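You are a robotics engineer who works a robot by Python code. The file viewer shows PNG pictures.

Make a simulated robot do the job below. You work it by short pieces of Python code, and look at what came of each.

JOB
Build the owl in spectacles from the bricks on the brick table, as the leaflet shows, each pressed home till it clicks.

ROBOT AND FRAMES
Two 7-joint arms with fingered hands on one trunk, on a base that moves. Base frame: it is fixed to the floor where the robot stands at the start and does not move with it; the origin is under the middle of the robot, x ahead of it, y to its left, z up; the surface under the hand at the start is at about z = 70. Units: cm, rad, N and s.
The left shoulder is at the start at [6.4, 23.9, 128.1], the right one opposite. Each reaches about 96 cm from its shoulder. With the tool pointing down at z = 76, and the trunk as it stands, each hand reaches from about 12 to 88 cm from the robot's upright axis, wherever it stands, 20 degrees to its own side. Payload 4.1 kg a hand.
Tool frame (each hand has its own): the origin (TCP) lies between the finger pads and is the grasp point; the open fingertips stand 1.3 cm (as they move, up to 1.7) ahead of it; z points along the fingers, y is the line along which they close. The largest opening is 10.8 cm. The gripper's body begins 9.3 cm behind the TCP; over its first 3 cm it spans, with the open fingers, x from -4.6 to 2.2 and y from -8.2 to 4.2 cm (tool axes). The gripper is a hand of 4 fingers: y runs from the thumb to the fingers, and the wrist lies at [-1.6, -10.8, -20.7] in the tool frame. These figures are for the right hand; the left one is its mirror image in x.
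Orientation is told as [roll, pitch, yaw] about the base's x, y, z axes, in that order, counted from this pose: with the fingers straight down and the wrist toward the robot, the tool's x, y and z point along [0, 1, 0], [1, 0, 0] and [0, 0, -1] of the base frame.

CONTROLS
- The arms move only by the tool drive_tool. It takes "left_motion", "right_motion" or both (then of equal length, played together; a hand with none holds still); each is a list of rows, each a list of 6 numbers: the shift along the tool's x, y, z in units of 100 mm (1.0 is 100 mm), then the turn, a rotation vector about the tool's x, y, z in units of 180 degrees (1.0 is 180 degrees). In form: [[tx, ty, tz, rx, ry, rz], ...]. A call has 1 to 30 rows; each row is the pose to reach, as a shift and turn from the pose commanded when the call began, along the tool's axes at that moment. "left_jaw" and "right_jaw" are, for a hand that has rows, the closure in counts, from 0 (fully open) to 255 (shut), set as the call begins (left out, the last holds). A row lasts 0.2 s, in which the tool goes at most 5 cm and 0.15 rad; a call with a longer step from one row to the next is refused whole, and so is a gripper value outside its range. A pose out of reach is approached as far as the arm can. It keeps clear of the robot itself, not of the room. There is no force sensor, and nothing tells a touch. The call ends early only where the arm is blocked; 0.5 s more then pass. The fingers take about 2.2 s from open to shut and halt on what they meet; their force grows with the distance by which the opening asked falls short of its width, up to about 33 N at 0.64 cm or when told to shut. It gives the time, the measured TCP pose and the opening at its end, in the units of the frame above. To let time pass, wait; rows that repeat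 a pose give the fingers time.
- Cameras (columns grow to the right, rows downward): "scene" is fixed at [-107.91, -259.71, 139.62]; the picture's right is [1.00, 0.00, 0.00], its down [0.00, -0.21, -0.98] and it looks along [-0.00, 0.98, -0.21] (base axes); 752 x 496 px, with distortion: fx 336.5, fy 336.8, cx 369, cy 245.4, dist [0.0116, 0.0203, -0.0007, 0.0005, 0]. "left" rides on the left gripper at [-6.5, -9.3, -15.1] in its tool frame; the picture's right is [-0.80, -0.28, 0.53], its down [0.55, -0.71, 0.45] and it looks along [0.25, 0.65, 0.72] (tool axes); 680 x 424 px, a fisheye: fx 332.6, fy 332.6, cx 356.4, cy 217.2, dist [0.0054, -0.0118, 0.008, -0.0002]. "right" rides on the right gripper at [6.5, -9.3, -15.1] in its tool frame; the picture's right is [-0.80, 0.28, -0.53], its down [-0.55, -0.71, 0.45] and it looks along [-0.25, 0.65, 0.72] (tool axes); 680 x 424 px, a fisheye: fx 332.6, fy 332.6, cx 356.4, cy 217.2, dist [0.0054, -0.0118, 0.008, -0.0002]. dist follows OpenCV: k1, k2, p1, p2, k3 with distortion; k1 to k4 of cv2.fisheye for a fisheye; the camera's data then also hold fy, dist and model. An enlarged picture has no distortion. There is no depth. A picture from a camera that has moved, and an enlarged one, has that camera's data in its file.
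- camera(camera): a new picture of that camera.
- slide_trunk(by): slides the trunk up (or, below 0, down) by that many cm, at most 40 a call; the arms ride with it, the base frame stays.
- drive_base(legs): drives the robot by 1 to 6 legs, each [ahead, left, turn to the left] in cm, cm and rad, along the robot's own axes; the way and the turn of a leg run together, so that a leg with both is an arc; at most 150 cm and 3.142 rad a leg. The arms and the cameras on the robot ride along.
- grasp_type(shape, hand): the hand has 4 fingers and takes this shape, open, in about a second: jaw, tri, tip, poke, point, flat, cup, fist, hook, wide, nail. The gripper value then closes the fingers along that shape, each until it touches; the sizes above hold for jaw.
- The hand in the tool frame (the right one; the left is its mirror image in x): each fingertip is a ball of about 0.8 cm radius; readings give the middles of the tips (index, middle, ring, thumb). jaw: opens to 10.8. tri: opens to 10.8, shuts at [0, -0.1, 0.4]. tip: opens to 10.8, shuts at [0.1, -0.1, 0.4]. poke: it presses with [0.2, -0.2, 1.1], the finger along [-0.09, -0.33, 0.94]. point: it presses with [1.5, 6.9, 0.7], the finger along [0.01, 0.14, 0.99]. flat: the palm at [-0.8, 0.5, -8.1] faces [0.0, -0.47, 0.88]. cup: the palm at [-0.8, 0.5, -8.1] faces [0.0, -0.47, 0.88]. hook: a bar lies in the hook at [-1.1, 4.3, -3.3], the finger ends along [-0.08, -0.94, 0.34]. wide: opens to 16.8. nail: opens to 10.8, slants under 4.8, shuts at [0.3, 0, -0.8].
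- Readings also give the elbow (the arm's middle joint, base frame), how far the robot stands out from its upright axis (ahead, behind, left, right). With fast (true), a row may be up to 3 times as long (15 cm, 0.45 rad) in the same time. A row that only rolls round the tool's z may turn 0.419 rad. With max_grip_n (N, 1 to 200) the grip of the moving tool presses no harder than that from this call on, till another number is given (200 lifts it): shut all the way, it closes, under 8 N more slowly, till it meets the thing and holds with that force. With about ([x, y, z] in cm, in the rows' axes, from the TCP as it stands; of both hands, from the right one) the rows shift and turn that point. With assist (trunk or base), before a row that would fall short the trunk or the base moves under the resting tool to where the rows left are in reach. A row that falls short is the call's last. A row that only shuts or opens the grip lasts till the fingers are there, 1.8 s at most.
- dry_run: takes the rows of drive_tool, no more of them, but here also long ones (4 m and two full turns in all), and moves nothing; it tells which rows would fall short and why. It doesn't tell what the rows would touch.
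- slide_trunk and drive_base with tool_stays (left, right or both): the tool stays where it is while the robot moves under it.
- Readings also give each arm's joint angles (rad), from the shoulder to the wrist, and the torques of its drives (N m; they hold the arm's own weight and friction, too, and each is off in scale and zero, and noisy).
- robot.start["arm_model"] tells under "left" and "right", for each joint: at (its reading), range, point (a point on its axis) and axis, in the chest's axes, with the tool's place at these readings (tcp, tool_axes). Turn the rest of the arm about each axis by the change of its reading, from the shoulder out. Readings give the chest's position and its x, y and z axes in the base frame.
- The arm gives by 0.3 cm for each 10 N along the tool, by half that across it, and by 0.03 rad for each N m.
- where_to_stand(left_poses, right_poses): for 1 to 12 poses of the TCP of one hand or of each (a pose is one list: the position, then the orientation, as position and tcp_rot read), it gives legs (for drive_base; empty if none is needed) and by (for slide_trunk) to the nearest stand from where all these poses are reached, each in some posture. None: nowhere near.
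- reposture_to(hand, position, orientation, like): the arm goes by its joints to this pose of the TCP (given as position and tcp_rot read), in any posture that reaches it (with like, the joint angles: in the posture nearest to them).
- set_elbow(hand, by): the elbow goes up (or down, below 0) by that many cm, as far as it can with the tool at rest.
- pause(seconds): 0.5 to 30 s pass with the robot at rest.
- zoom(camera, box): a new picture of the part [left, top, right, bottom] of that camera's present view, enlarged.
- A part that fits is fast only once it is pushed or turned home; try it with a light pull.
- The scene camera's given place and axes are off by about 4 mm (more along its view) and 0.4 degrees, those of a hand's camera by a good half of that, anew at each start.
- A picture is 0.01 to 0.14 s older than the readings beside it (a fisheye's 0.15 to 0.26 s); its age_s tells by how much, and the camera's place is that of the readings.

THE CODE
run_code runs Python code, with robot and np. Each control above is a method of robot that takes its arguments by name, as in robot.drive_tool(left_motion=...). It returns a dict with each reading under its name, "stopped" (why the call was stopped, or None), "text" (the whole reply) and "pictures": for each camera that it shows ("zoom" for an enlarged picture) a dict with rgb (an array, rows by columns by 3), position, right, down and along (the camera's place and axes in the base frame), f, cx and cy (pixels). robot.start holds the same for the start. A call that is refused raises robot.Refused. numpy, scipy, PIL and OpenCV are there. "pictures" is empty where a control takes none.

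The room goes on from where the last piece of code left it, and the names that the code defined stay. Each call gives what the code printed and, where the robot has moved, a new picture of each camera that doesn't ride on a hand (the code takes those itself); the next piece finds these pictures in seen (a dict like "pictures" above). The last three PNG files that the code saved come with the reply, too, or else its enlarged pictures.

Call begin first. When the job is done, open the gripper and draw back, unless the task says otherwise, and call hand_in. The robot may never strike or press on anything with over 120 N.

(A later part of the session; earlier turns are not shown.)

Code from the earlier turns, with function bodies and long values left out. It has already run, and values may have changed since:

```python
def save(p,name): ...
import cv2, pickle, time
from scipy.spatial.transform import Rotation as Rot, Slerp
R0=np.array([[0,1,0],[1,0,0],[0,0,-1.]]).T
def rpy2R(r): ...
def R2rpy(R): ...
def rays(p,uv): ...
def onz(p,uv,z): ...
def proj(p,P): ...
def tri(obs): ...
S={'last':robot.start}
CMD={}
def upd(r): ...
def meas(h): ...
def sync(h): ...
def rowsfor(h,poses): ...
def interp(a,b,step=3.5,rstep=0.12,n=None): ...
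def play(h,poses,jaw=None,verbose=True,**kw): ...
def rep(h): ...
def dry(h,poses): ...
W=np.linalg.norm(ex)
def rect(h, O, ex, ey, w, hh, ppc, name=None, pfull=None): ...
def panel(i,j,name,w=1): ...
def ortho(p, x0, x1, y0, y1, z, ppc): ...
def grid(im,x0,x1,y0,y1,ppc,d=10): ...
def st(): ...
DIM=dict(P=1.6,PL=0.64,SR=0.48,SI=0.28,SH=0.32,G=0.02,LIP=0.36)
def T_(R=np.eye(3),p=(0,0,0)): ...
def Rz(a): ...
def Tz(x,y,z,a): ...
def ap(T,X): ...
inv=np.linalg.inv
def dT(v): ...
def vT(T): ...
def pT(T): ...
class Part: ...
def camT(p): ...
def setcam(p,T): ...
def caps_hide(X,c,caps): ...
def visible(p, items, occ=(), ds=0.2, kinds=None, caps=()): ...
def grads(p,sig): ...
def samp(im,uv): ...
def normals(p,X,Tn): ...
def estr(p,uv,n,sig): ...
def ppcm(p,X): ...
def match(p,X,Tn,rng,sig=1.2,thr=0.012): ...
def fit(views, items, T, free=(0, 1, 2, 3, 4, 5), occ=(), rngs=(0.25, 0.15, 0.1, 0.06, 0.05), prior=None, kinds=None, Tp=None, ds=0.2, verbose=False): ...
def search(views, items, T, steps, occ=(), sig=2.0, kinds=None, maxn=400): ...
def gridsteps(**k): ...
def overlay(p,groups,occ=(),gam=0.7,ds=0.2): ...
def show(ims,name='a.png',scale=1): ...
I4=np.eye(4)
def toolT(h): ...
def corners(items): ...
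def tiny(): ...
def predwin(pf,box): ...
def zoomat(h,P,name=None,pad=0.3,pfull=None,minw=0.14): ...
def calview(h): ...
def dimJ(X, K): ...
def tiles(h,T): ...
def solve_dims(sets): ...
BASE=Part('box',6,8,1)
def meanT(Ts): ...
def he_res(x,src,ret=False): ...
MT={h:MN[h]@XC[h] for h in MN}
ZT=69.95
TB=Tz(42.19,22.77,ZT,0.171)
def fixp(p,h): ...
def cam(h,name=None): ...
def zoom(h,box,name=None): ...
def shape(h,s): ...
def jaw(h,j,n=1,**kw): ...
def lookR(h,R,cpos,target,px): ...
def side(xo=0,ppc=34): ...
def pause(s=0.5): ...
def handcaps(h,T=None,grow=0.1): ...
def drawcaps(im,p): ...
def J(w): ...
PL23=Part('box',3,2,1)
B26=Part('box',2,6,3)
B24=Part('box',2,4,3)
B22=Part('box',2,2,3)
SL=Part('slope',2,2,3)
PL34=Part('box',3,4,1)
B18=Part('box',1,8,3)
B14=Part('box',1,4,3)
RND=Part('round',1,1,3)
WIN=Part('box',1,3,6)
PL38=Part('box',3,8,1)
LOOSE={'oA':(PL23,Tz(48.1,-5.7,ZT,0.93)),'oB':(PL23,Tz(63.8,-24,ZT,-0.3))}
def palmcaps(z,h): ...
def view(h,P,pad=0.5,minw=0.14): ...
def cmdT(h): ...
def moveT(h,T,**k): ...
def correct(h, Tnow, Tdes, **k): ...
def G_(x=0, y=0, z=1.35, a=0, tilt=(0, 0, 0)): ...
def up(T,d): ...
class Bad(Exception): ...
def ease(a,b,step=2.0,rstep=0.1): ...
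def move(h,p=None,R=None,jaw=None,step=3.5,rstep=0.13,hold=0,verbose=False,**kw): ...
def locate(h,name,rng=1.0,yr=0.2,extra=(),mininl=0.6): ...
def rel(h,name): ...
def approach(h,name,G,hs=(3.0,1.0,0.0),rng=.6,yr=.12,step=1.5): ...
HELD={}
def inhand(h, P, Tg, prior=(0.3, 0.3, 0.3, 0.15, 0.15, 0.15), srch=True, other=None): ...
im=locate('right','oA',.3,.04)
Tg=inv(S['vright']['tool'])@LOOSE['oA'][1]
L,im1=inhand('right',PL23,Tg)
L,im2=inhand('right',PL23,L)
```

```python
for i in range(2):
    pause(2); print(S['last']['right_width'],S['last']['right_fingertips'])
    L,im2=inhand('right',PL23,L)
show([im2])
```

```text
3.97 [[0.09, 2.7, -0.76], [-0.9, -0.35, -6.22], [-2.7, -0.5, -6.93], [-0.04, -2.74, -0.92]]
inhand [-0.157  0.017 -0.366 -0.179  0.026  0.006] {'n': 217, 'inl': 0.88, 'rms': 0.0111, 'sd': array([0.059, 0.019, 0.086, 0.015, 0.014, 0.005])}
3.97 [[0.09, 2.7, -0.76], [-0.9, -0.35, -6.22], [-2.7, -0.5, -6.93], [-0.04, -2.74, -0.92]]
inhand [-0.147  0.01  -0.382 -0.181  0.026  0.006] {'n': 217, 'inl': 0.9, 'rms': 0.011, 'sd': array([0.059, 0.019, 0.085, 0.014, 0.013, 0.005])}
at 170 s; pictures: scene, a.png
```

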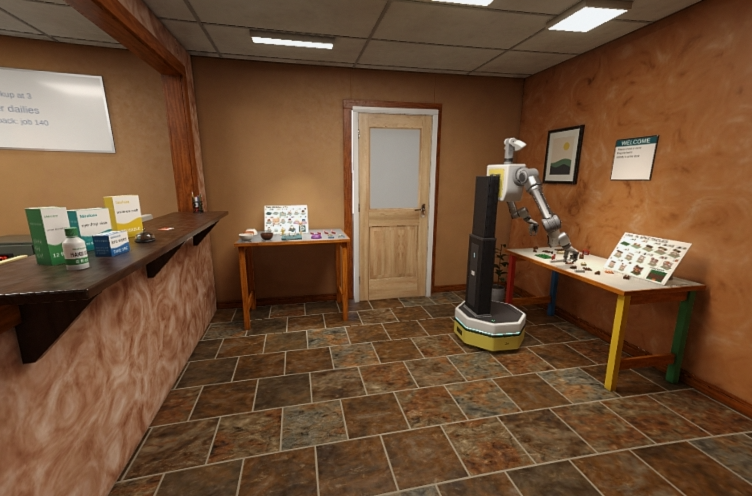

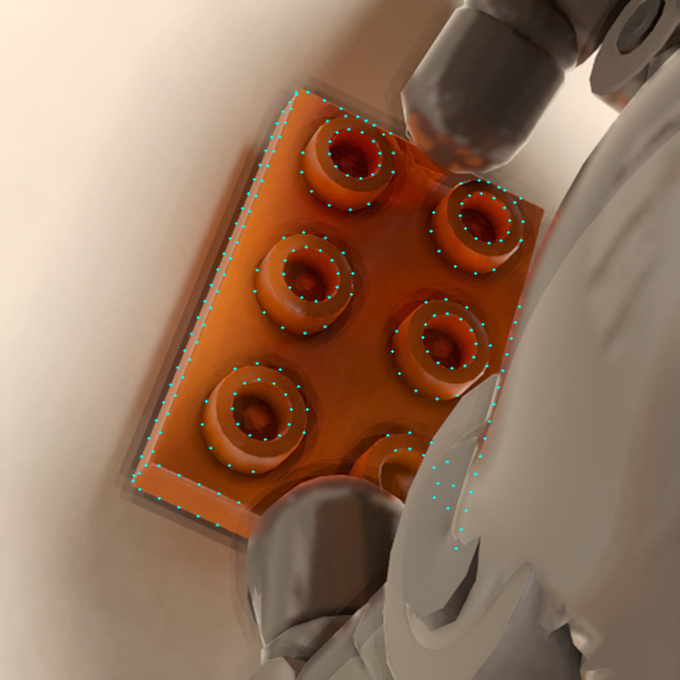

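```python
HELD['right']=('oA',PL23,L)
LOOSE.update({'p38':(PL38,Tz(71.3,49,ZT,-1.31)),'b26':(B26,Tz(71,19.3,ZT,-0.56)),'t24':(B24,Tz(62,34.2,ZT,1.37)),'t22':(B22,Tz(57.6,-4.6,ZT,-0.3)),
 'bA':(B22,Tz(85,-2,ZT,-0.15)),'bB':(B22,Tz(65.5,-38.4,ZT,0.7)),'rA':(RND,Tz(51.3,23.9,ZT,0)),'rB':(RND,Tz(54.9,34.5,ZT,0)),
 'pA':(PL34,Tz(53.5,41.1,ZT,0.38)),'pB':(PL34,Tz(53.7,-16,ZT,-0.31)),'wA':(B14,Tz(55,11.6,ZT,0.3)),'wB':(B14,Tz(44.3,-23,ZT,1.5)),'w18':(B18,Tz(44,5.6,ZT,-1.33)),
 'gB':(WIN,Tz(44,12,ZT,-0.77)),'gA':(WIN,Tz(81,31,ZT,0.3)),'s3':(SL,Tz(45.2,-13.2,ZT,-1.27)),'s4':(SL,Tz(53.6,-27.7,ZT,-0.53)),'s2':(SL,Tz(43.3,42,ZT,2.62)),
 's1':(SL,Tz(49.8,54.5,ZT,0.2)),'os':(SL,Tz(78,38,ZT,-1.5))})
del LOOSE['oA']
move('right',[47.4,-3,78.5],step=1.5); pause()
ims=[]
for h,n in (('right','gB'),('right','w18'),('right','wA'),('left','rA'),('left','rB'),('left','pA'),('left','s2'),('left','t24')):
    ims.append(locate(h,n,1.0,.24,mininl=0))
show(ims[:4],'a.png',.55); show(ims[4:],'b.png',.55)
```

```text
gB [43.814 11.898 69.963  0.     0.    -0.702] 219 0.96 0.0074
w18 [43.579  5.424 69.979  0.     0.    -1.327] 429 0.89 0.0122
wA [54.808 11.54  69.971  0.     0.     0.259] 230 0.95 0.0106
rA [51.222 23.644 69.949  0.     0.     0.   ] 90 0.96 0.0114
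rB [54.836 34.285 69.948  0.     0.     0.   ] 89 0.92 0.0123
pA [53.752 40.986 69.963  0.     0.     0.394] 433 0.95 0.0106
s2 [43.353 41.81  69.95   0.     0.     2.657] 178 0.71 0.0082
t24 [62.272 33.708 69.974  0.     0.     1.357] 353 0.84 0.0119
at 173 s; pictures: scene, a.png, b.png
```

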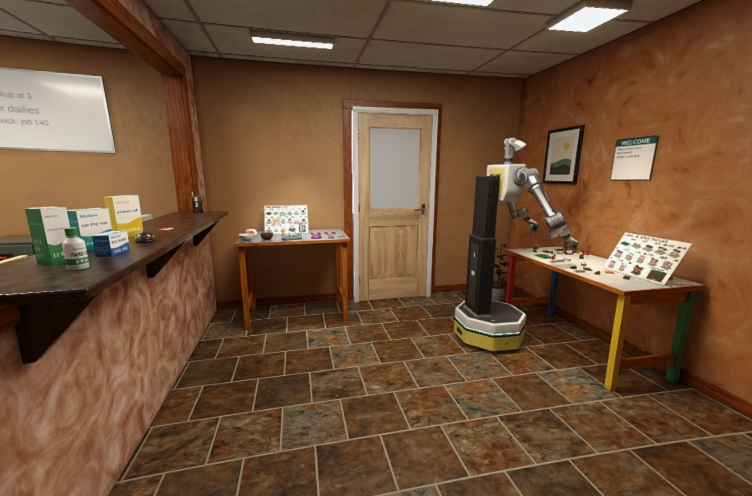

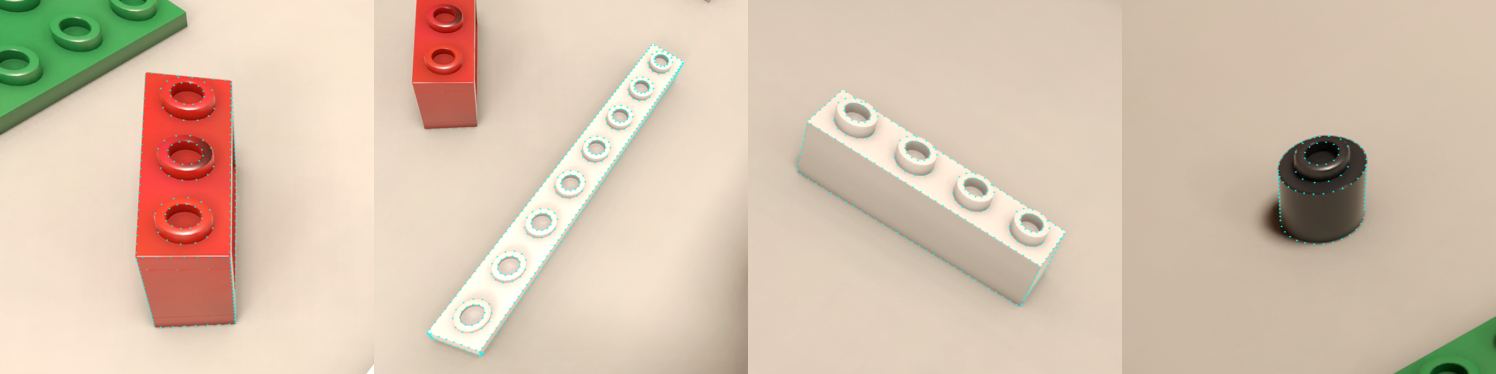

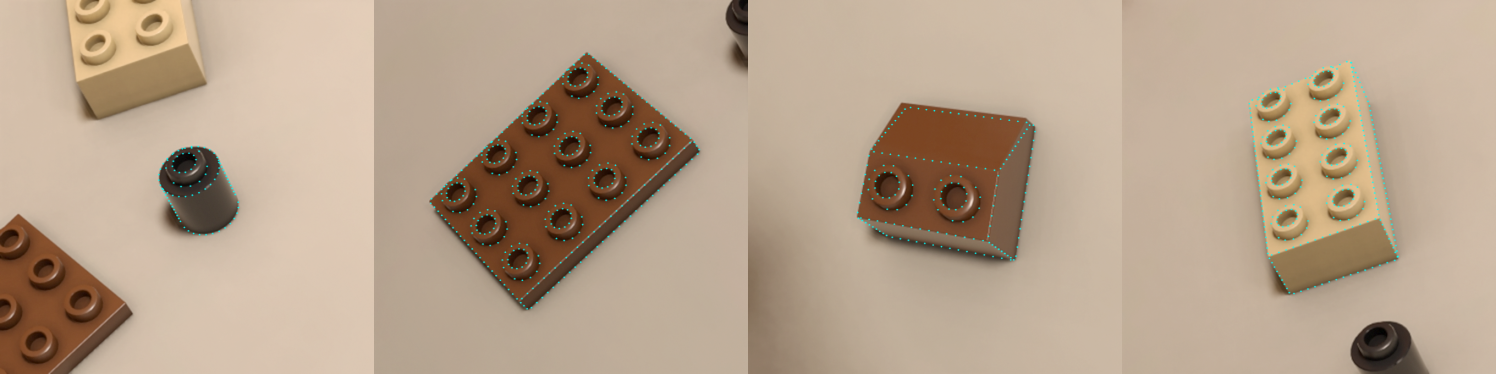

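```python
for lip in (.5,.57,.64,.7):
    DIM['LIP']=lip; SL=Part('slope',2,2,3); LOOSE['s2']=(SL,LOOSE['s2'][1]); locate('left','s2',.1,.04)
DIM['LIP']=.64; SL=Part('slope',2,2,3)
for n in ('s1','s2','s3','s4','os'): LOOSE[n]=(SL,LOOSE[n][1])
lib3=r'''
def seat(col,row,lev,yaw=0): return Tz((row-2.5)*1.6,(3.5-col)*1.6,lev*0.64,yaw)
def sdist(P,T,X):
    Xl=ap(inv(T),X)
    if P.kind=='round': d=np.c_[np.hypot(Xl[:,0],Xl[:,1])-P.a,Xl[:,2]-P.H,-Xl[:,2]]
    else: d=Xl@P.N.T-P.D
    b=np.where(d.max(1)>0,np.linalg.norm(np.maximum(d,0),axis=1) if P.kind!='slope' else np.maximum(d.max(1),np.linalg.norm(np.maximum(np.abs(Xl-[0,0,P.H/2])-[P.a,P.b,P.H/2],0),axis=1)),d.max(1))
    for q in P.studs:
        e=np.c_[np.linalg.norm(Xl[:,:2]-q,axis=1)-DIM['SR'],np.abs(Xl[:,2]-P.H-.2)-.2]
        b=np.minimum(b,np.where(e.max(1)>0,np.linalg.norm(np.maximum(e,0),axis=1),e.max(1)))
    return b
def clear(h,T,skip=(),n=4):
    c=handcaps(h,T,0); X=np.array([a for a,r in c]); R=np.array([r for a,r in c]); out=[]
    for k,(P,Tp) in list(LOOSE.items())+[('M:'+k,(P,W['TB']@L)) for k,(P,L) in BUILT.items()]:
        if k in skip: continue
        out.append((round(float((sdist(P,Tp,X)-R).min()),2),k))
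    out.append((round(float((X[:,2]-R).min()-ZT),2),'table'))
    o='left' if h=='right' else 'right'; c2=handcaps(o,None,0)+[(ap(toolT(o),MT[o][:3,3]),3.)]; c=c+[(ap(T,MT[h][:3,3]),3.)]
    out.append((round(float(min(np.linalg.norm(a-b)-ra-rb for a,ra in c for b,rb in c2)),1),'hand'))
    return sorted(out)[:n]
def regist(h,vs,occ=(),items=None,srch=0.3):
    # fit the model in the views of one camera; returns the model's pose as this camera sees it
    items=list(BUILT.values()) if items is None else items
    TBp=W['TB']; T=TBp
    if srch: T,s=search(vs,items,T,gridsteps(x=(srch,.075),y=(srch,.075)),occ=occ,maxn=250)
    T,info=fit(vs,items,T,occ=occ,prior=[3,3,.08,.004,.004,.2],Tp=Tz(TBp[0,3],TBp[1,3],ZT,pT(TBp)[5]),rngs=(.12,.08,.05,.05),ds=.25)
    return T,info
def rebase(v,Tseen,Tref):
    D=Tref@inv(Tseen); q=setcam(v,D@camT(v)); q['tool']=D@v['tool']; q['caps']=[(ap(D,o),r) for o,r in v['caps']]; return q
def measure(h,P,Tg,target,cams,prior=(.3,.3,.3,.15,.15,.15),srch=0.2,pad=1.6,quiet=False,tsr=True):
    # Tg: world guess of the part; target: its seat in the model frame. Everything is put in the frame of the first camera.
    views=[];Tref=None;tool=None
    for c in cams:
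        vw=view(c,corners([(Pp,W['TB']@L) for Pp,L in BUILT.values()]),pad=.3)
        vt=view(c,np.r_[corners([(P,Tg)]),corners([(P,W['TB']@target)])] if np.linalg.norm((inv(W['TB']@target)@Tg)[:3,3])<2 else corners([(P,Tg)]),pad=pad*.6)
        Ts,info=regist(c,[vw,vt],occ=[(P,Tg)],srch=srch)
        if not quiet: print('  ',c,'model',pT(Ts)[[0,1,2,5]],info['n'],info['inl'],end='')
        if info['inl']<0.55: show([overlay(vw,[[(Pp,Ts@L) for Pp,L in BUILT.values()]])],'bad.png'); raise Bad('model fit')
        if Tref is None: Tref=Ts
        views.append(rebase(vt,Ts,Tref))
        if c==h: tool=views[-1]['tool']
    occ=[(Pp,Tref@L) for Pp,L in BUILT.values()]; T=Tg
    if tsr:
        T,s=search(views,[(P,I4)],T,gridsteps(x=(.3,.075),y=(.3,.075),z=(.3,.15)),occ=occ,maxn=150)
    T,info=fit(views,[(P,I4)],T,occ=occ,prior=prior,Tp=Tg,rngs=(.15,.1,.06,.05,.05),ds=.15)
    E=inv(Tref@target)@T
    print('\n' if not quiet else '',' part-seat',pT(E),info['n'],info['inl'],'sd',info['sd'][:3])
    W['TB']=Tz(Tref[0,3],Tref[1,3],ZT,pT(Tref)[5]); W['last']=dict(views=views,T=T,Tref=Tref,E=E,tool=tool,info=info,P=P,occ=occ)
    return E
def mshow(name='a.png',scale=1,dots=True):
    m=W['last']; show([overlay(v,[[(m['P'],m['T'])],m['occ']]) if dots else v['rgb'] for v in m['views']],name,scale)
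def mheld(h,target,cams=None,**k):
    n,P,L=HELD[h]; o='left' if h=='right' else 'right'
    E=measure(h,P,cam(h)['tool']@L,target,cams or (h,o),**k); m=W['last']
    if m['info']['inl']<0.5: mshow('bad.png'); raise Bad('part fit')
    HELD[h]=(n,P,inv(m['tool'])@m['T']); return E
def topart(h,target,dz,step=1.0,level=1.0,**k):
    # move so that the held part comes to its seat raised by dz (uses the last measure)
    m=W['last']; Tdes=m['Tref']@target@T_(p=(0,0,dz))@inv(HELD[h][2])
    return correct(h,m['tool'],Tdes,step=step,**k)
'''
open('lib3.py','w').write(lib3); exec(lib3)
BUILT={'base':(BASE,I4)}; W={'TB':TB}
tg=seat(5.5,2,1)
Tt=W['TB']@tg@inv(L); print(pT(Tt@T_(R0.T)),clear('right',Tt))
P_,R_=lookR('left',rpy2R([0,0,-0.7]),np.array([44,43,89.]),[42,21,71],(540,170)); print(P_,R2rpy(R_),dry('left',[(P_,R_)]),clear('left',T_(R_,P_)))
tiny()
```

```text
s2 [43.361 41.816 69.949  0.     0.     2.658] 177 0.77 0.0087
s2 [43.363 41.815 69.952  0.     0.     2.659] 177 0.79 0.0098
s2 [43.347 41.804 69.959  0.     0.     2.657] 178 0.94 0.0117
s2 [43.345 41.803 69.956  0.     0.     2.656] 176 0.91 0.0085
[42.095 19.425 70.968  0.181 -0.025  0.161] [(0.02, 'M:base'), (1.0, 'table'), (1.81, 'gB'), (4.38, 'rA')]
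[51.617 35.491 73.4  ] [-0.346 -0.085 -0.882] every row is in reach
left fingertips at the last pose, as now bent (base frame): [[52.5, 34.4, 73.2], [53.1, 37.8, 77.9], [54.4, 39.4, 78.2], [50.6, 36.7, 73.1]] [(1.22, 'rB'), (2.16, 'table'), (2.36, 'pA'), (4.56, 't24')]
at 173 s; pictures: scene, t.png
```

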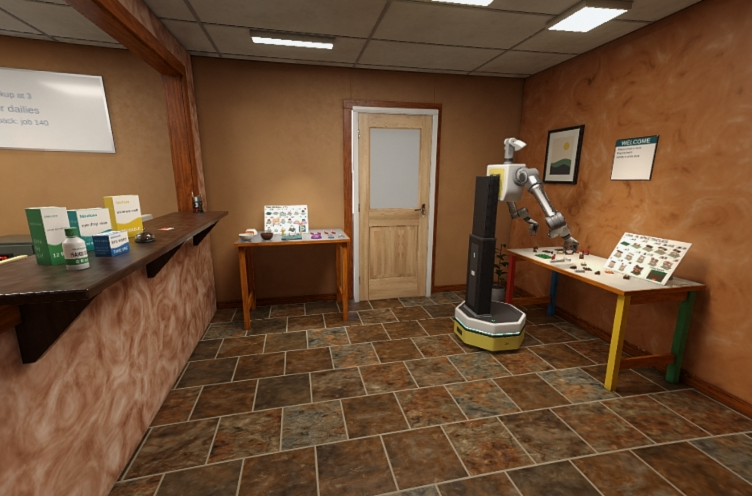

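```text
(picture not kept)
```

```python
P_,R_=lookR('left',rpy2R([0,0,-0.7]),np.array([44,43,92.]),[42,21,71],(540,190))
move('left',P_+[0,0,3],R_); move('left',P_,R_)
moveT('right',up(Tt,7.5),step=2.5); moveT('right',up(Tt,1.5),step=1.2); pause(); st()
E=mheld('right',tg); mshow()
```

```text
left [51.79 36.08 76.35] [-0.335 -0.066 -0.862] q [ 0.822  0.555 -1.67   0.733 -0.291  0.686  1.573] elb [24.0, 54.7, 115.62] w 1.34
right [42.15 19.46 72.59] [ 0.18  -0.027  0.164] q [ 0.171  0.251 -1.091  1.426 -0.387 -0.897  1.452] elb [15.29, -16.0, 101.07] w 3.96
chest [-4.58, 11.65, 137.96] [-5.13, 11.48, 0.177]
   right model [42.182 22.75  70.001  0.168] 1272 0.88   left model [42.202 22.846 70.011  0.17 ] 1531 0.89
  part-seat [ 0.111  0.022  1.56  -0.043 -0.009  0.01 ] 501 0.91 sd [0.008 0.007 0.01 ]
at 183 s; pictures: scene, a.png
```

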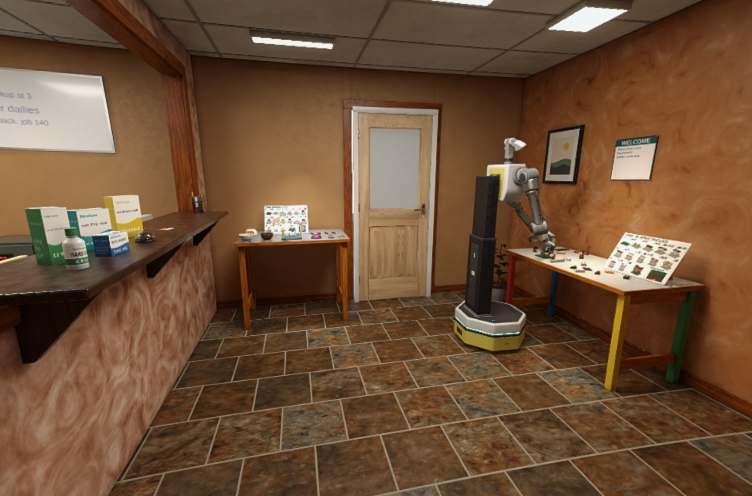

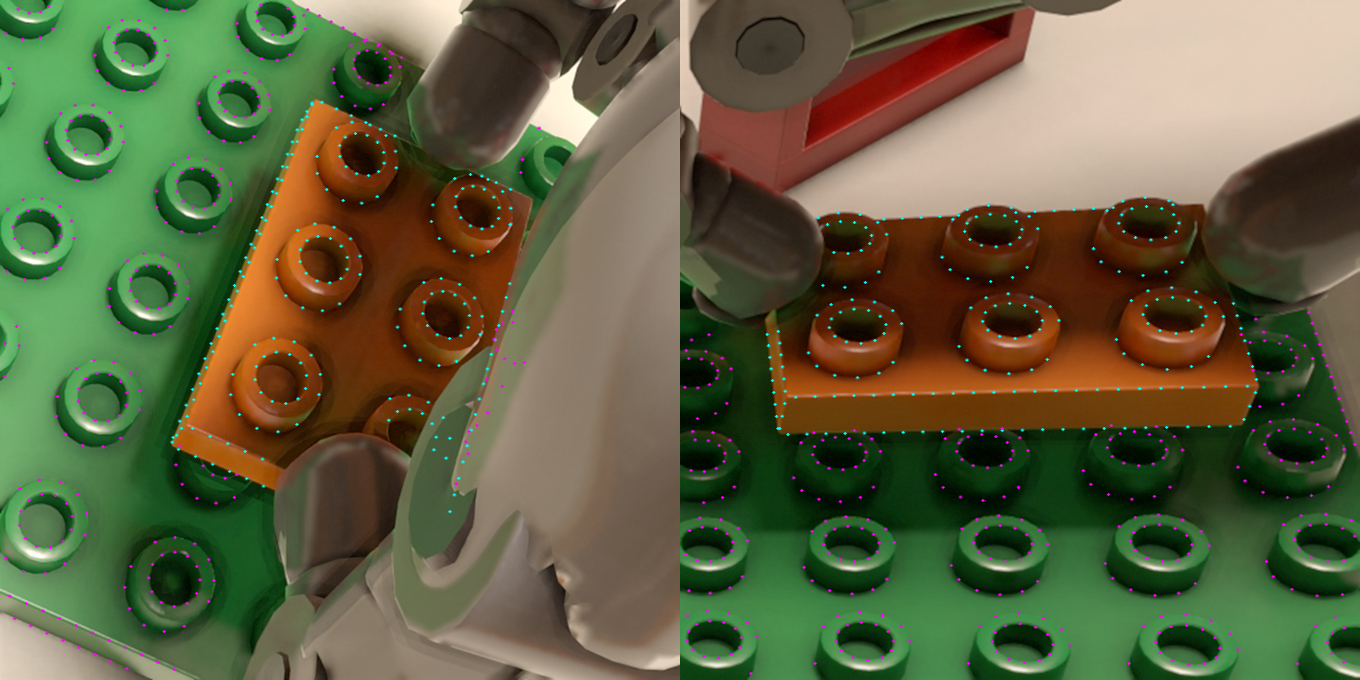

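```python
for dz in (0.7,0.55):
    topart('right',tg,dz,step=.5); pause(); E=mheld('right',tg,quiet=True)
for i in range(2):
    move('right',CMD['right'][0]+[0,0,-0.2],step=.2); pause(); E=mheld('right',tg,quiet=True); print(pT(T_(R0)@HELD['right'][2]),S['last']['right_joint torques'])
mshow()
```

```text
part-seat [ 0.071 -0.066  0.697 -0.003 -0.004 -0.005] 500 0.93 sd [0.008 0.007 0.009]
  part-seat [-0.062  0.005  0.611 -0.01  -0.004  0.003] 498 0.92 sd [0.008 0.007 0.009]
  part-seat [ 0.003 -0.001  0.372  0.005 -0.     0.   ] 498 0.94 sd [0.008 0.007 0.009]
[-0.105 -0.011 -0.494 -0.22   0.02   0.019] [13.27, -1.38, 3.04, 8.97, -1.42, 0.4, -0.18]
  part-seat [ 0.001  0.002  0.345  0.016  0.009 -0.001] 490 0.95 sd [0.008 0.007 0.009]
[-0.1    0.001 -0.473 -0.211  0.023  0.017] [11.65, -1.1, 2.23, 6.42, -0.81, 0.21, 0.0]
at 189 s; pictures: scene, a.png
```

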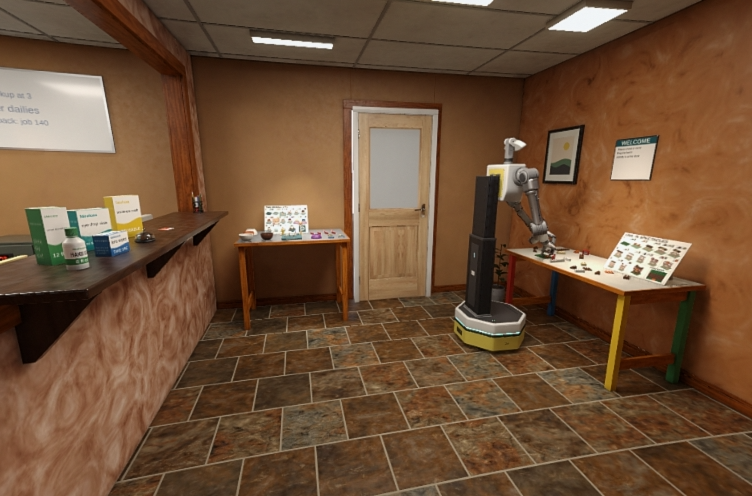

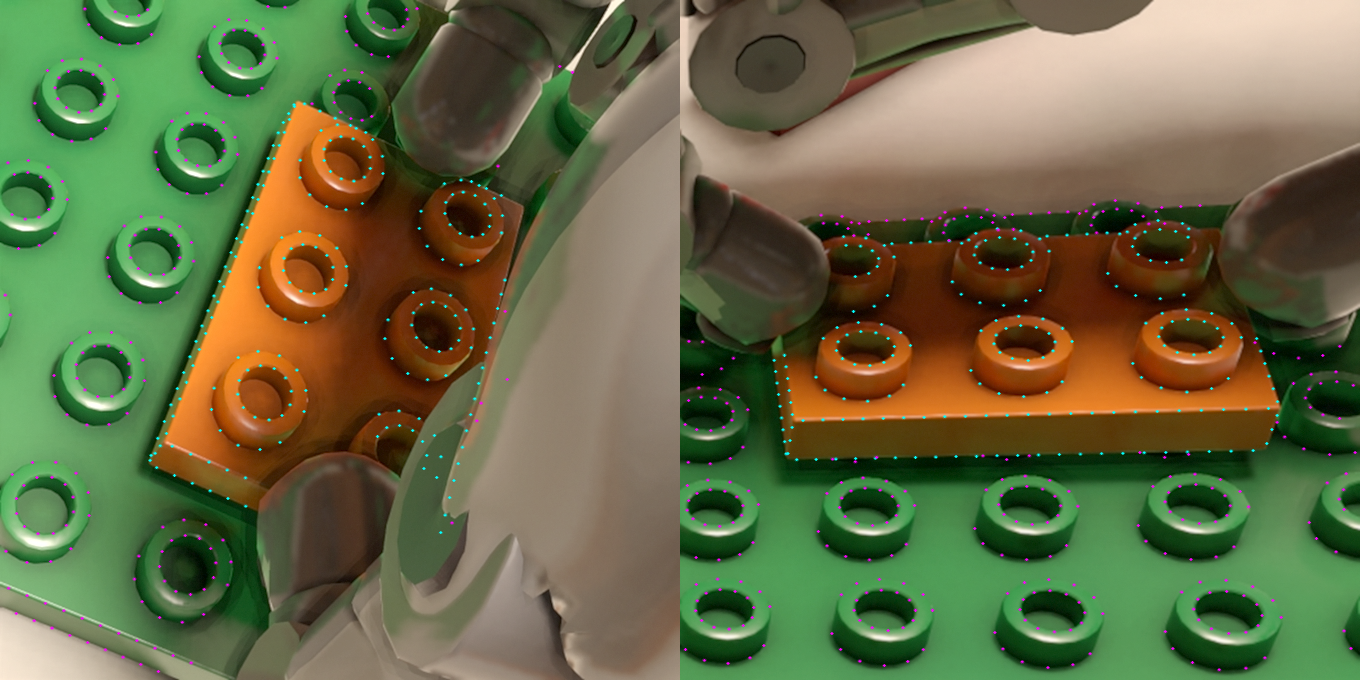

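```python
move('right',CMD['right'][0]+[0,0,0.1],step=.2)
print(jaw('right',J(5.2))); 
move('right',CMD['right'][0]+[0,0,1],step=.5); move('right',CMD['right'][0]+[0,0,5],step=1.5); pause()
HELD.pop('right')
def mfree(P,target,cams=('right','left'),dz=None,**k):
    Tg=W['TB']@target@(T_(p=(0,0,dz)) if dz is not None else W['last']['E'])
    return measure(cams[0],P,Tg,target,cams,**k)
E=mfree(PL23,tg)
shape('right','poke'); pause(1); print(S['last']['right_fingertips'])
def pokeT(h,Pw,yaw,k=1.0):
    # tool pose that puts the lowest point of the index tip on Pw; k=1: finger upright
    f=np.array([-0.09*(1 if h=='right' else -1),-0.33,0.94]); f/=np.linalg.norm(f); ax=np.cross(f,[0,0,1.]); 
    Q=Rot.from_rotvec(ax/np.linalg.norm(ax)*np.arccos(f[2])*k).as_matrix()
    R=Rz(yaw)@R0@Q; c=np.array([0.27*(1 if h=='right' else -1),0.0,0.35])
    return T_(R,np.array(Pw)+[0,0,0.8]-R@c)
Pw=ap(W['TB']@tg,[0,0,0.35+0.64+0.33]); Tp=pokeT('right',Pw,0.171); print(pT(Tp@T_(R0.T)),clear('right',up(Tp,-.4)))
moveT('right',up(Tp,4)); moveT('right',up(Tp,0.8),step=1); pause()
E=mfree(PL23,tg); m=W['last']
print('tip',ap(inv(m['Tref']@tg)@m['tool'],S['last']['right_fingertips'][0]),S['last']['right_joint torques'])
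mshow()
```

```text
(5.18, array([[ 0.02,  3.29, -0.57],
       [-0.88, -0.41, -5.09],
       [-2.68, -0.71, -6.07],
       [-0.17, -3.47, -0.71]]))
   right model [42.192 22.733 69.992  0.18 ] 1505 0.89   left model [42.09  22.856 70.015  0.181] 1626 0.9
  part-seat [-0.001  0.006  0.348  0.019  0.008 -0.001] 537 0.97 sd [0.006 0.007 0.008]
[[0.19, -0.05, 0.24], [-0.94, -0.39, -5.14], [-2.63, -0.78, -5.89], [0.62, -0.29, -4.37]]
[41.918 19.127 73.015  0.095 -0.336  0.155] [(0.62, 'M:base'), (1.64, 'table'), (3.15, 'gB'), (8.38, 'rA')]
   right model [42.01  22.747 70.001  0.178] 1352 0.91   left model [42.103 22.86  70.002  0.181] 1595 0.9
  part-seat [-0.005 -0.003  0.34   0.021  0.012 -0.001] 556 0.94 sd [0.006 0.008 0.008]
tip [ 0.103 -0.227  3.211] [10.49, -2.48, 2.59, 8.88, -1.35, -0.1, -0.07]
at 200 s; pictures: scene, a.png
```

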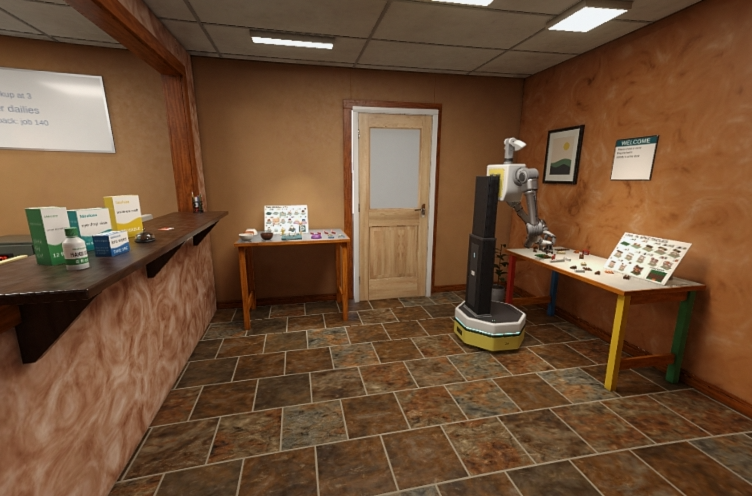

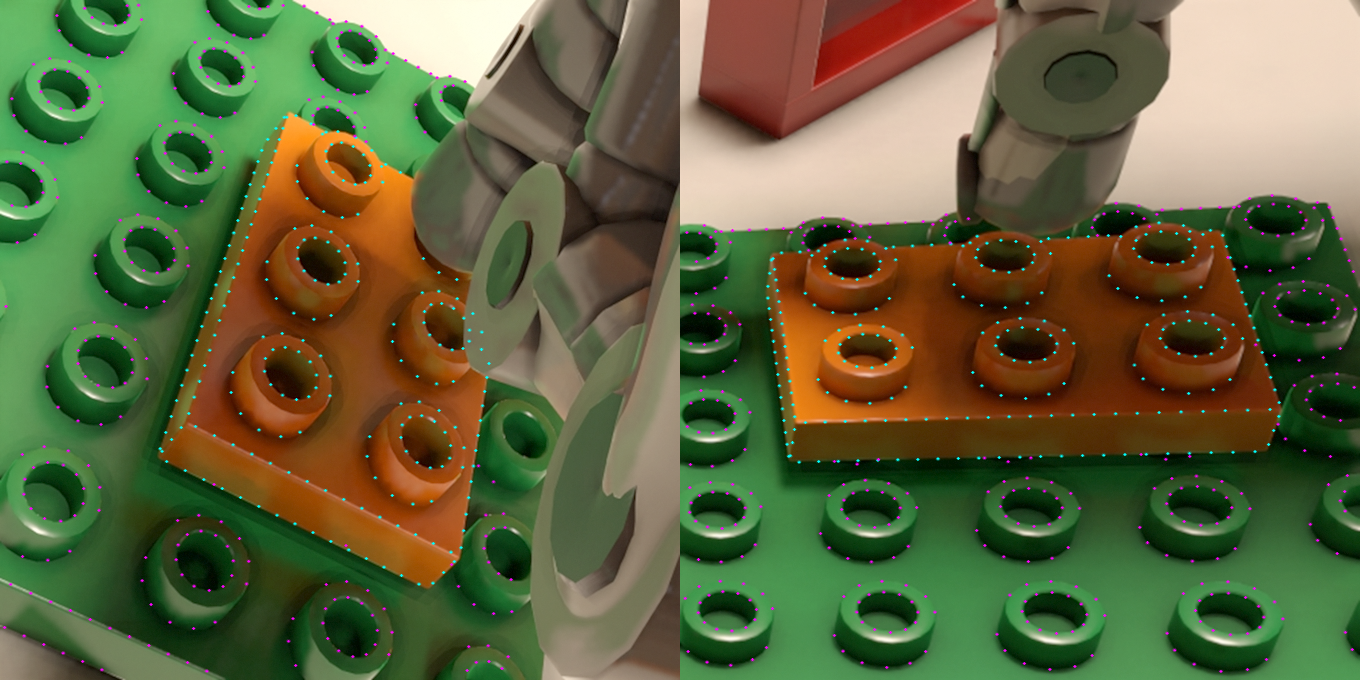

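```python
X,e=tri([(m['views'][0],(480,205)),(m['views'][1],(368,168))]); print(ap(inv(m['Tref']@tg),X),e,ap(inv(m['tool']),X))
move('right',CMD['right'][0]+[0,0.15,-0.9],step=.5); pause()
for i in range(6):
    move('right',CMD['right'][0]+[0,0,-0.3],step=.3); pause()
    E=mfree(PL23,tg,quiet=True); m=W['last']
    print('tip',ap(inv(m['Tref']@tg)@m['tool'],S['last']['right_fingertips'][0]),'zerr',round(m['tool'][2,3]-CMD['right'][0][2],2),S['last']['right_fingertips'][0],S['last']['right_joint torques'],pT(W['TB']))
    if E[2,3]<0.05: break
mshow()
```

```text
[-0.028 -0.206  3.148] [0.7173066020666324, 0.6689230295120091] [ 0.206 -0.194  0.258]
  part-seat [-0.003 -0.002  0.337  0.021  0.009 -0.001] 437 0.93 sd [0.007 0.009 0.01 ]
tip [0.173 0.003 1.865] zerr 0.26 [0.2, 0.04, 0.41] [10.83, -2.65, 2.25, 7.82, -1.06, -0.32, -0.07] [42.115 22.792 69.95   0.     0.     0.178]
  part-seat [-0.004 -0.006  0.324  0.013  0.008 -0.001] 430 0.93 sd [0.007 0.009 0.01 ]
tip [0.241 0.019 1.734] zerr 0.45 [0.22, 0.07, 0.42] [8.43, -0.4, 1.37, 5.79, -0.26, -0.06, -0.1] [42.098 22.842 69.95   0.     0.     0.178]
large error
right t 205.1 pos [41.99 19.33 72.64] rpy [ 0.1   -0.338  0.151] w 0.01 err [0.072 0.053 0.625] [ 0.005 -0.001 -0.002]
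  part-seat [-0.004 -0.     0.308  0.006  0.006 -0.001] 434 0.93 sd [0.007 0.009 0.01 ]
tip [ 0.265 -0.002  1.764] zerr 0.64 [0.21, 0.08, 0.31] [5.58, -0.09, 1.18, 3.58, 0.35, -0.25, -0.21] [42.032 22.833 69.95   0.     0.     0.181]
large error
right t 206.5 pos [42.07 19.22 72.42] rpy [ 0.104 -0.338  0.152] w 0.01 err [ 0.152 -0.057  0.705] [ 0.008 -0.001  0.   ]
  part-seat [ 0.001 -0.     0.13  -0.004 -0.048 -0.001] 430 0.93 sd [0.007 0.009 0.01 ]
tip [ 0.131 -0.011  1.491] zerr 0.7 [0.18, -0.04, 0.32] [5.15, 0.18, 0.65, 2.58, 0.91, -0.05, -0.21] [42.093 22.75  69.95   0.     0.     0.179]
large error
right t 207.8 pos [41.92 19.26 72.18] rpy [ 0.101 -0.34   0.151] w 0.01 err [ 0.002 -0.017  0.765] [ 0.006 -0.003 -0.002]
  part-seat [-0.006 -0.002  0.009 -0.003  0.004 -0.001] 419 0.91 sd [0.007 0.009 0.011]
tip [0.26  0.091 1.266] zerr 0.8 [0.26, 0.07, 0.42] [3.86, 1.05, 0.17, 1.1, 1.45, 0.21, -0.19] [42.115 22.796 69.95   0.     0.     0.178]
at 208 s; pictures: scene, a.png
```

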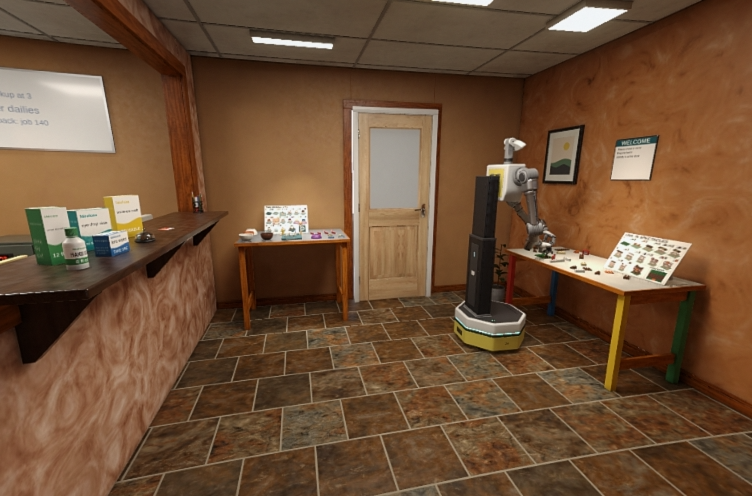

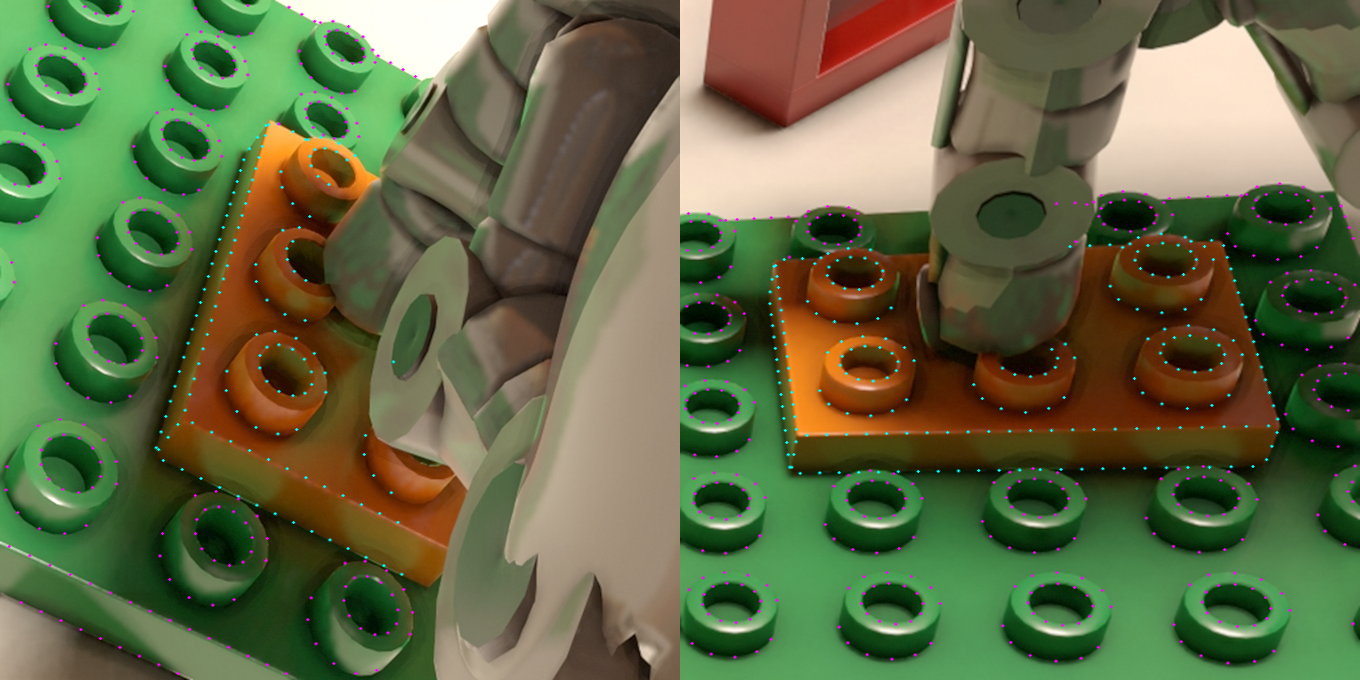

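```python
_move=move
def move(h,p=None,R=None,jaw=None,step=3.5,rstep=0.13,hold=0,verbose=False,emax=0.6,**kw):
    if p is None: p=CMD[h][0]
    if R is None: R=CMD[h][1]
    R=np.array(R,float)
    if R.shape==(3,): R=rpy2R(R)
    ps=ease(CMD[h],(np.array(p,float),R),step,rstep)
    r=play(h,ps+[ps[-1]]*hold,jaw,verbose=verbose,**kw)
    if r['stopped']: raise Bad('stopped')
    if np.linalg.norm(meas(h)[0]-CMD[h][0])>emax: print('large error',end=' '); rep(h)
    return r
def dz(h,d,step=1.0,**k): return move(h,CMD[h][0]+[0,0,d],step=step,**k)
dz('right',-0.25,.3,emax=2); pause(); print(S['last']['right_joint torques'])
dz('right',1.5,.7,emax=2); dz('right',4,1.5); pause()
E=mfree(PL23,tg); mshow(scale=.7)
BUILT['oA']=(PL23,tg)
```

```text
[-1.53, 1.2, -1.91, -1.5, 2.34, 0.61, -0.37]
   right model [42.251 22.855 69.981  0.177] 1659 0.34Traceback (most recent call last):
  File "code43", line 16, in <module>
    E=mfree(PL23,tg); mshow(scale=.7)
  File "code41", line 8, in mfree
    return measure(cams[0],P,Tg,target,cams,**k)
Bad: model fit
at 213 s; pictures: scene, bad.png
```

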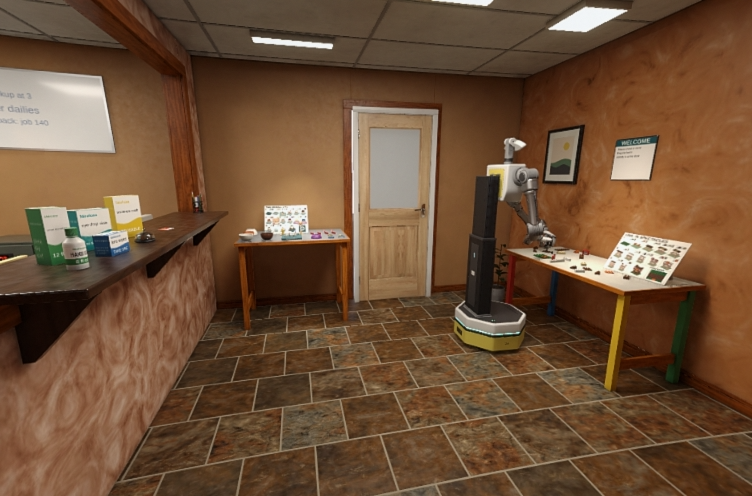

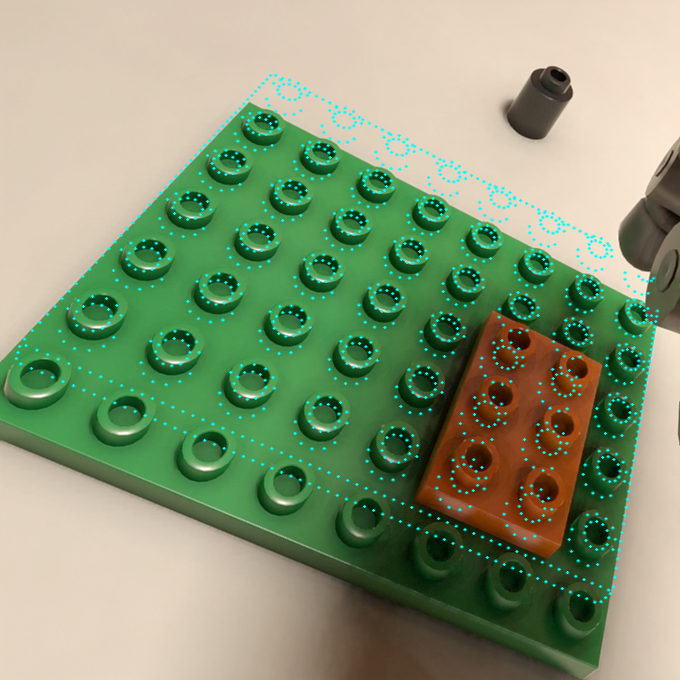

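```python
def refind(h,rng=2.4,yr=.12,occ=()):
    items=list(BUILT.values()); v=view(h,corners([(Pp,W['TB']@L) for Pp,L in items]),pad=rng)
    T,s=search([v],items,W['TB'],gridsteps(x=(rng,.12),y=(rng,.12),rz=(yr,.04)),maxn=250,kinds=(0,1),occ=occ,sig=3.)
    T,s=search([v],items,T,gridsteps(x=(.2,.05),y=(.2,.05),rz=(.04,.01)),maxn=300,occ=occ)
    T,info=fit([v],items,T,occ=occ,prior=[3,3,.08,.004,.004,.2],rngs=(.12,.08,.05,.05),ds=.25)
    print('refind',pT(T),info['n'],info['inl'])
    if info['inl']<.6: show([overlay(v,[[(Pp,T@L) for Pp,L in items]])],'bad.png'); raise Bad('refind')
    W['TB']=Tz(T[0,3],T[1,3],ZT,pT(T)[5]); return v
t=time.time(); refind('left'); print(time.time()-t)
E=mfree(PL23,tg); mshow(scale=.7); print(S['last']['right_fingertips'])
BUILT['oA']=(PL23,tg)
```

```text
refind [40.808 22.739 70.033 -0.003  0.     0.172] 1410 0.78
7.438931703567505
   right model [40.839 22.59  69.967  0.166] 1707 0.89   left model [40.81  22.744 70.041  0.171] 1657 0.89
  part-seat [-0.004 -0.007  0.01  -0.007  0.004 -0.001] 607 0.92 sd [0.006 0.007 0.008]
[[0.24, 0.04, 0.31], [-0.94, -0.39, -5.14], [-2.63, -0.78, -5.89], [0.67, -0.27, -4.43]]
at 213 s; pictures: a.png
```

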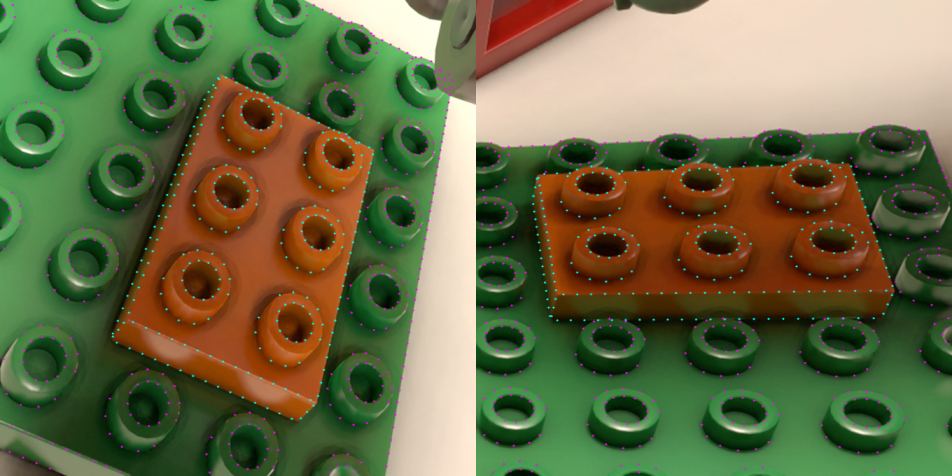

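```python
class Box:
    kind='box'; studs=[]
    def __init__(s,a,b,H):
        s.a,s.b,s.H=a,b,H; s.N=np.array([[1,0,0],[-1,0,0],[0,1,0],[0,-1,0],[0,0,1],[0,0,-1.]]); s.D=np.array([a,a,b,b,H,0])
lx=np.array([0.222,-0.975,0]); lz=np.array([0.476,0.108,0.872]); lz/=np.linalg.norm(lz)
LOOSE['leaflet']=(Box(21.5,.3,30),T_(np.array([lx,np.cross(lz,lx),lz]).T,(73.3,-32,ZT)))
LOOSE['stand']=(Box(9,21,.3),Tz(82.3,-30,ZT,0.222))
def hover(h,name,G,hz=6.5,side=1.0,via=None):
    T=LOOSE[name][1]@G; Th=up(T,hz); Th[:3,3]-=T[:3,0]*side*(1 if h=='right' else -1)
    zc=max(CMD[h][0][2],Th[2,3],via or 0)
    print(dry(h,[(Th[:3,3],Th[:3,:3]),(T[:3,3],T[:3,:3])]).split('\n')[0])
    if zc>CMD[h][0][2]+.1: dz(h,zc-CMD[h][0][2],2.5)
    move(h,np.r_[Th[:2,3],zc],Th[:3,:3])
    if zc>Th[2,3]+.1: moveT(h,Th,step=2.5)
    pause()
def pickplate(h,name,G,w=4.74):
    im=approach(h,name,G,hs=(2.0,0.7,0))
    dz(h,-0.4,.3,jaw=J(w+.3),max_grip_n=5,emax=1); pause()
    im=locate(h,name,.3,.04); print(rel(h,name),S['last'][h+'_fingertips'])
    P=LOOSE[name][0]; Tg=inv(S['v'+h]['tool'])@LOOSE[name][1]
    print(jaw(h,255,max_grip_n=5)[0]); pause()
    dz(h,2,.6); pause(); print(S['last'][h+'_width'],S['last'][h+'_fingertips'])
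    L,im2=inhand(h,P,Tg@T_(p=(0,0,-.2)),prior=(.3,.3,.3,.3,.3,.15)); show([im,im2],scale=.7)
    if S['last'][h+'_width']<w-1.5: raise Bad('lost')
    HELD[h]=(name,P,L); LOOSE.pop(name)
dz('right',5,2); shape('right','nail'); jaw('right',J(5.5),max_grip_n=5)
hover('right','oB',G_(z=.35),via=80); im=locate('right','oB',1.,.24); print(clear('right',LOOSE['oB'][1]@G_(z=.1),skip=['oB'])); show([im],scale=.6); st()
```

```text
every row is in reach
oB [ 64.065 -24.208  69.989   0.      0.     -0.316] 267 1.0 0.0105
[(-0.26, 'table'), (1.97, 'leaflet'), (2.34, 'stand'), (3.65, 'pB')]
left [51.79 36.07 76.34] [-0.338 -0.064 -0.862] q [ 0.822  0.557 -1.67   0.737 -0.293  0.684  1.573] elb [24.15, 54.74, 115.83] w 1.34
right [ 63.43 -24.93  77.02] [ 0.003 -0.001 -0.299] q [ 0.269  0.764 -0.726  1.279  0.152 -0.768  1.274] elb [22.17, -32.89, 110.57] w 5.51
chest [-4.51, 11.37, 137.91] [-5.13, 11.48, 0.177]
at 223 s; pictures: scene, a.png
```

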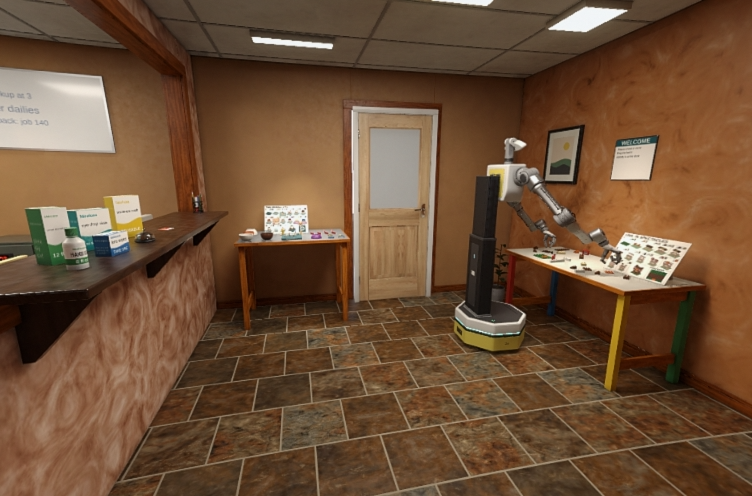

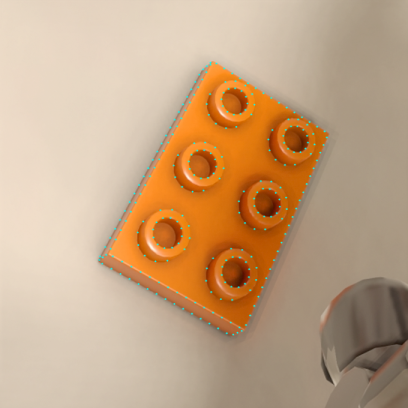

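```python
pickplate('right','oB',G_(z=.35))
```

```text
oB [ 64.065 -24.211  69.99    0.      0.     -0.316] 267 1.0 0.0104
oB [ 64.01  -24.264  69.99    0.      0.     -0.317] 243 0.98 0.0113
  rel [ 0.008 -0.007  2.376  0.002  0.003  0.001]
oB [ 64.13  -24.231  69.986   0.      0.     -0.316] 251 0.95 0.0117
  rel [-0.009  0.034  1.012 -0.002 -0.005  0.001]
oB [ 64.068 -24.272  69.968   0.      0.     -0.316] 247 0.92 0.0107
  rel [ 0.034  0.007  0.517 -0.006  0.004  0.   ]
oB [ 63.869 -24.18   69.951   0.      0.     -0.31 ] 220 0.9 0.0096
[ 0.164 -0.062  0.089 -0.007  0.002 -0.005] [[0.1, 2.89, -0.73], [-0.91, -0.3, -5.6], [-2.67, -0.58, -6.53], [-0.15, -3.1, -0.96]]
4.25
3.81 [[0.14, 2.68, -0.68], [-0.91, -0.31, -6.26], [-2.71, -0.68, -6.82], [-0.07, -2.73, -0.97]]
inhand [-0.124  0.019 -0.458 -0.142  0.028  0.003] {'n': 218, 'inl': 0.95, 'rms': 0.0096, 'sd': array([0.055, 0.021, 0.077, 0.013, 0.013, 0.005])}
at 232 s; pictures: scene, a.png
```

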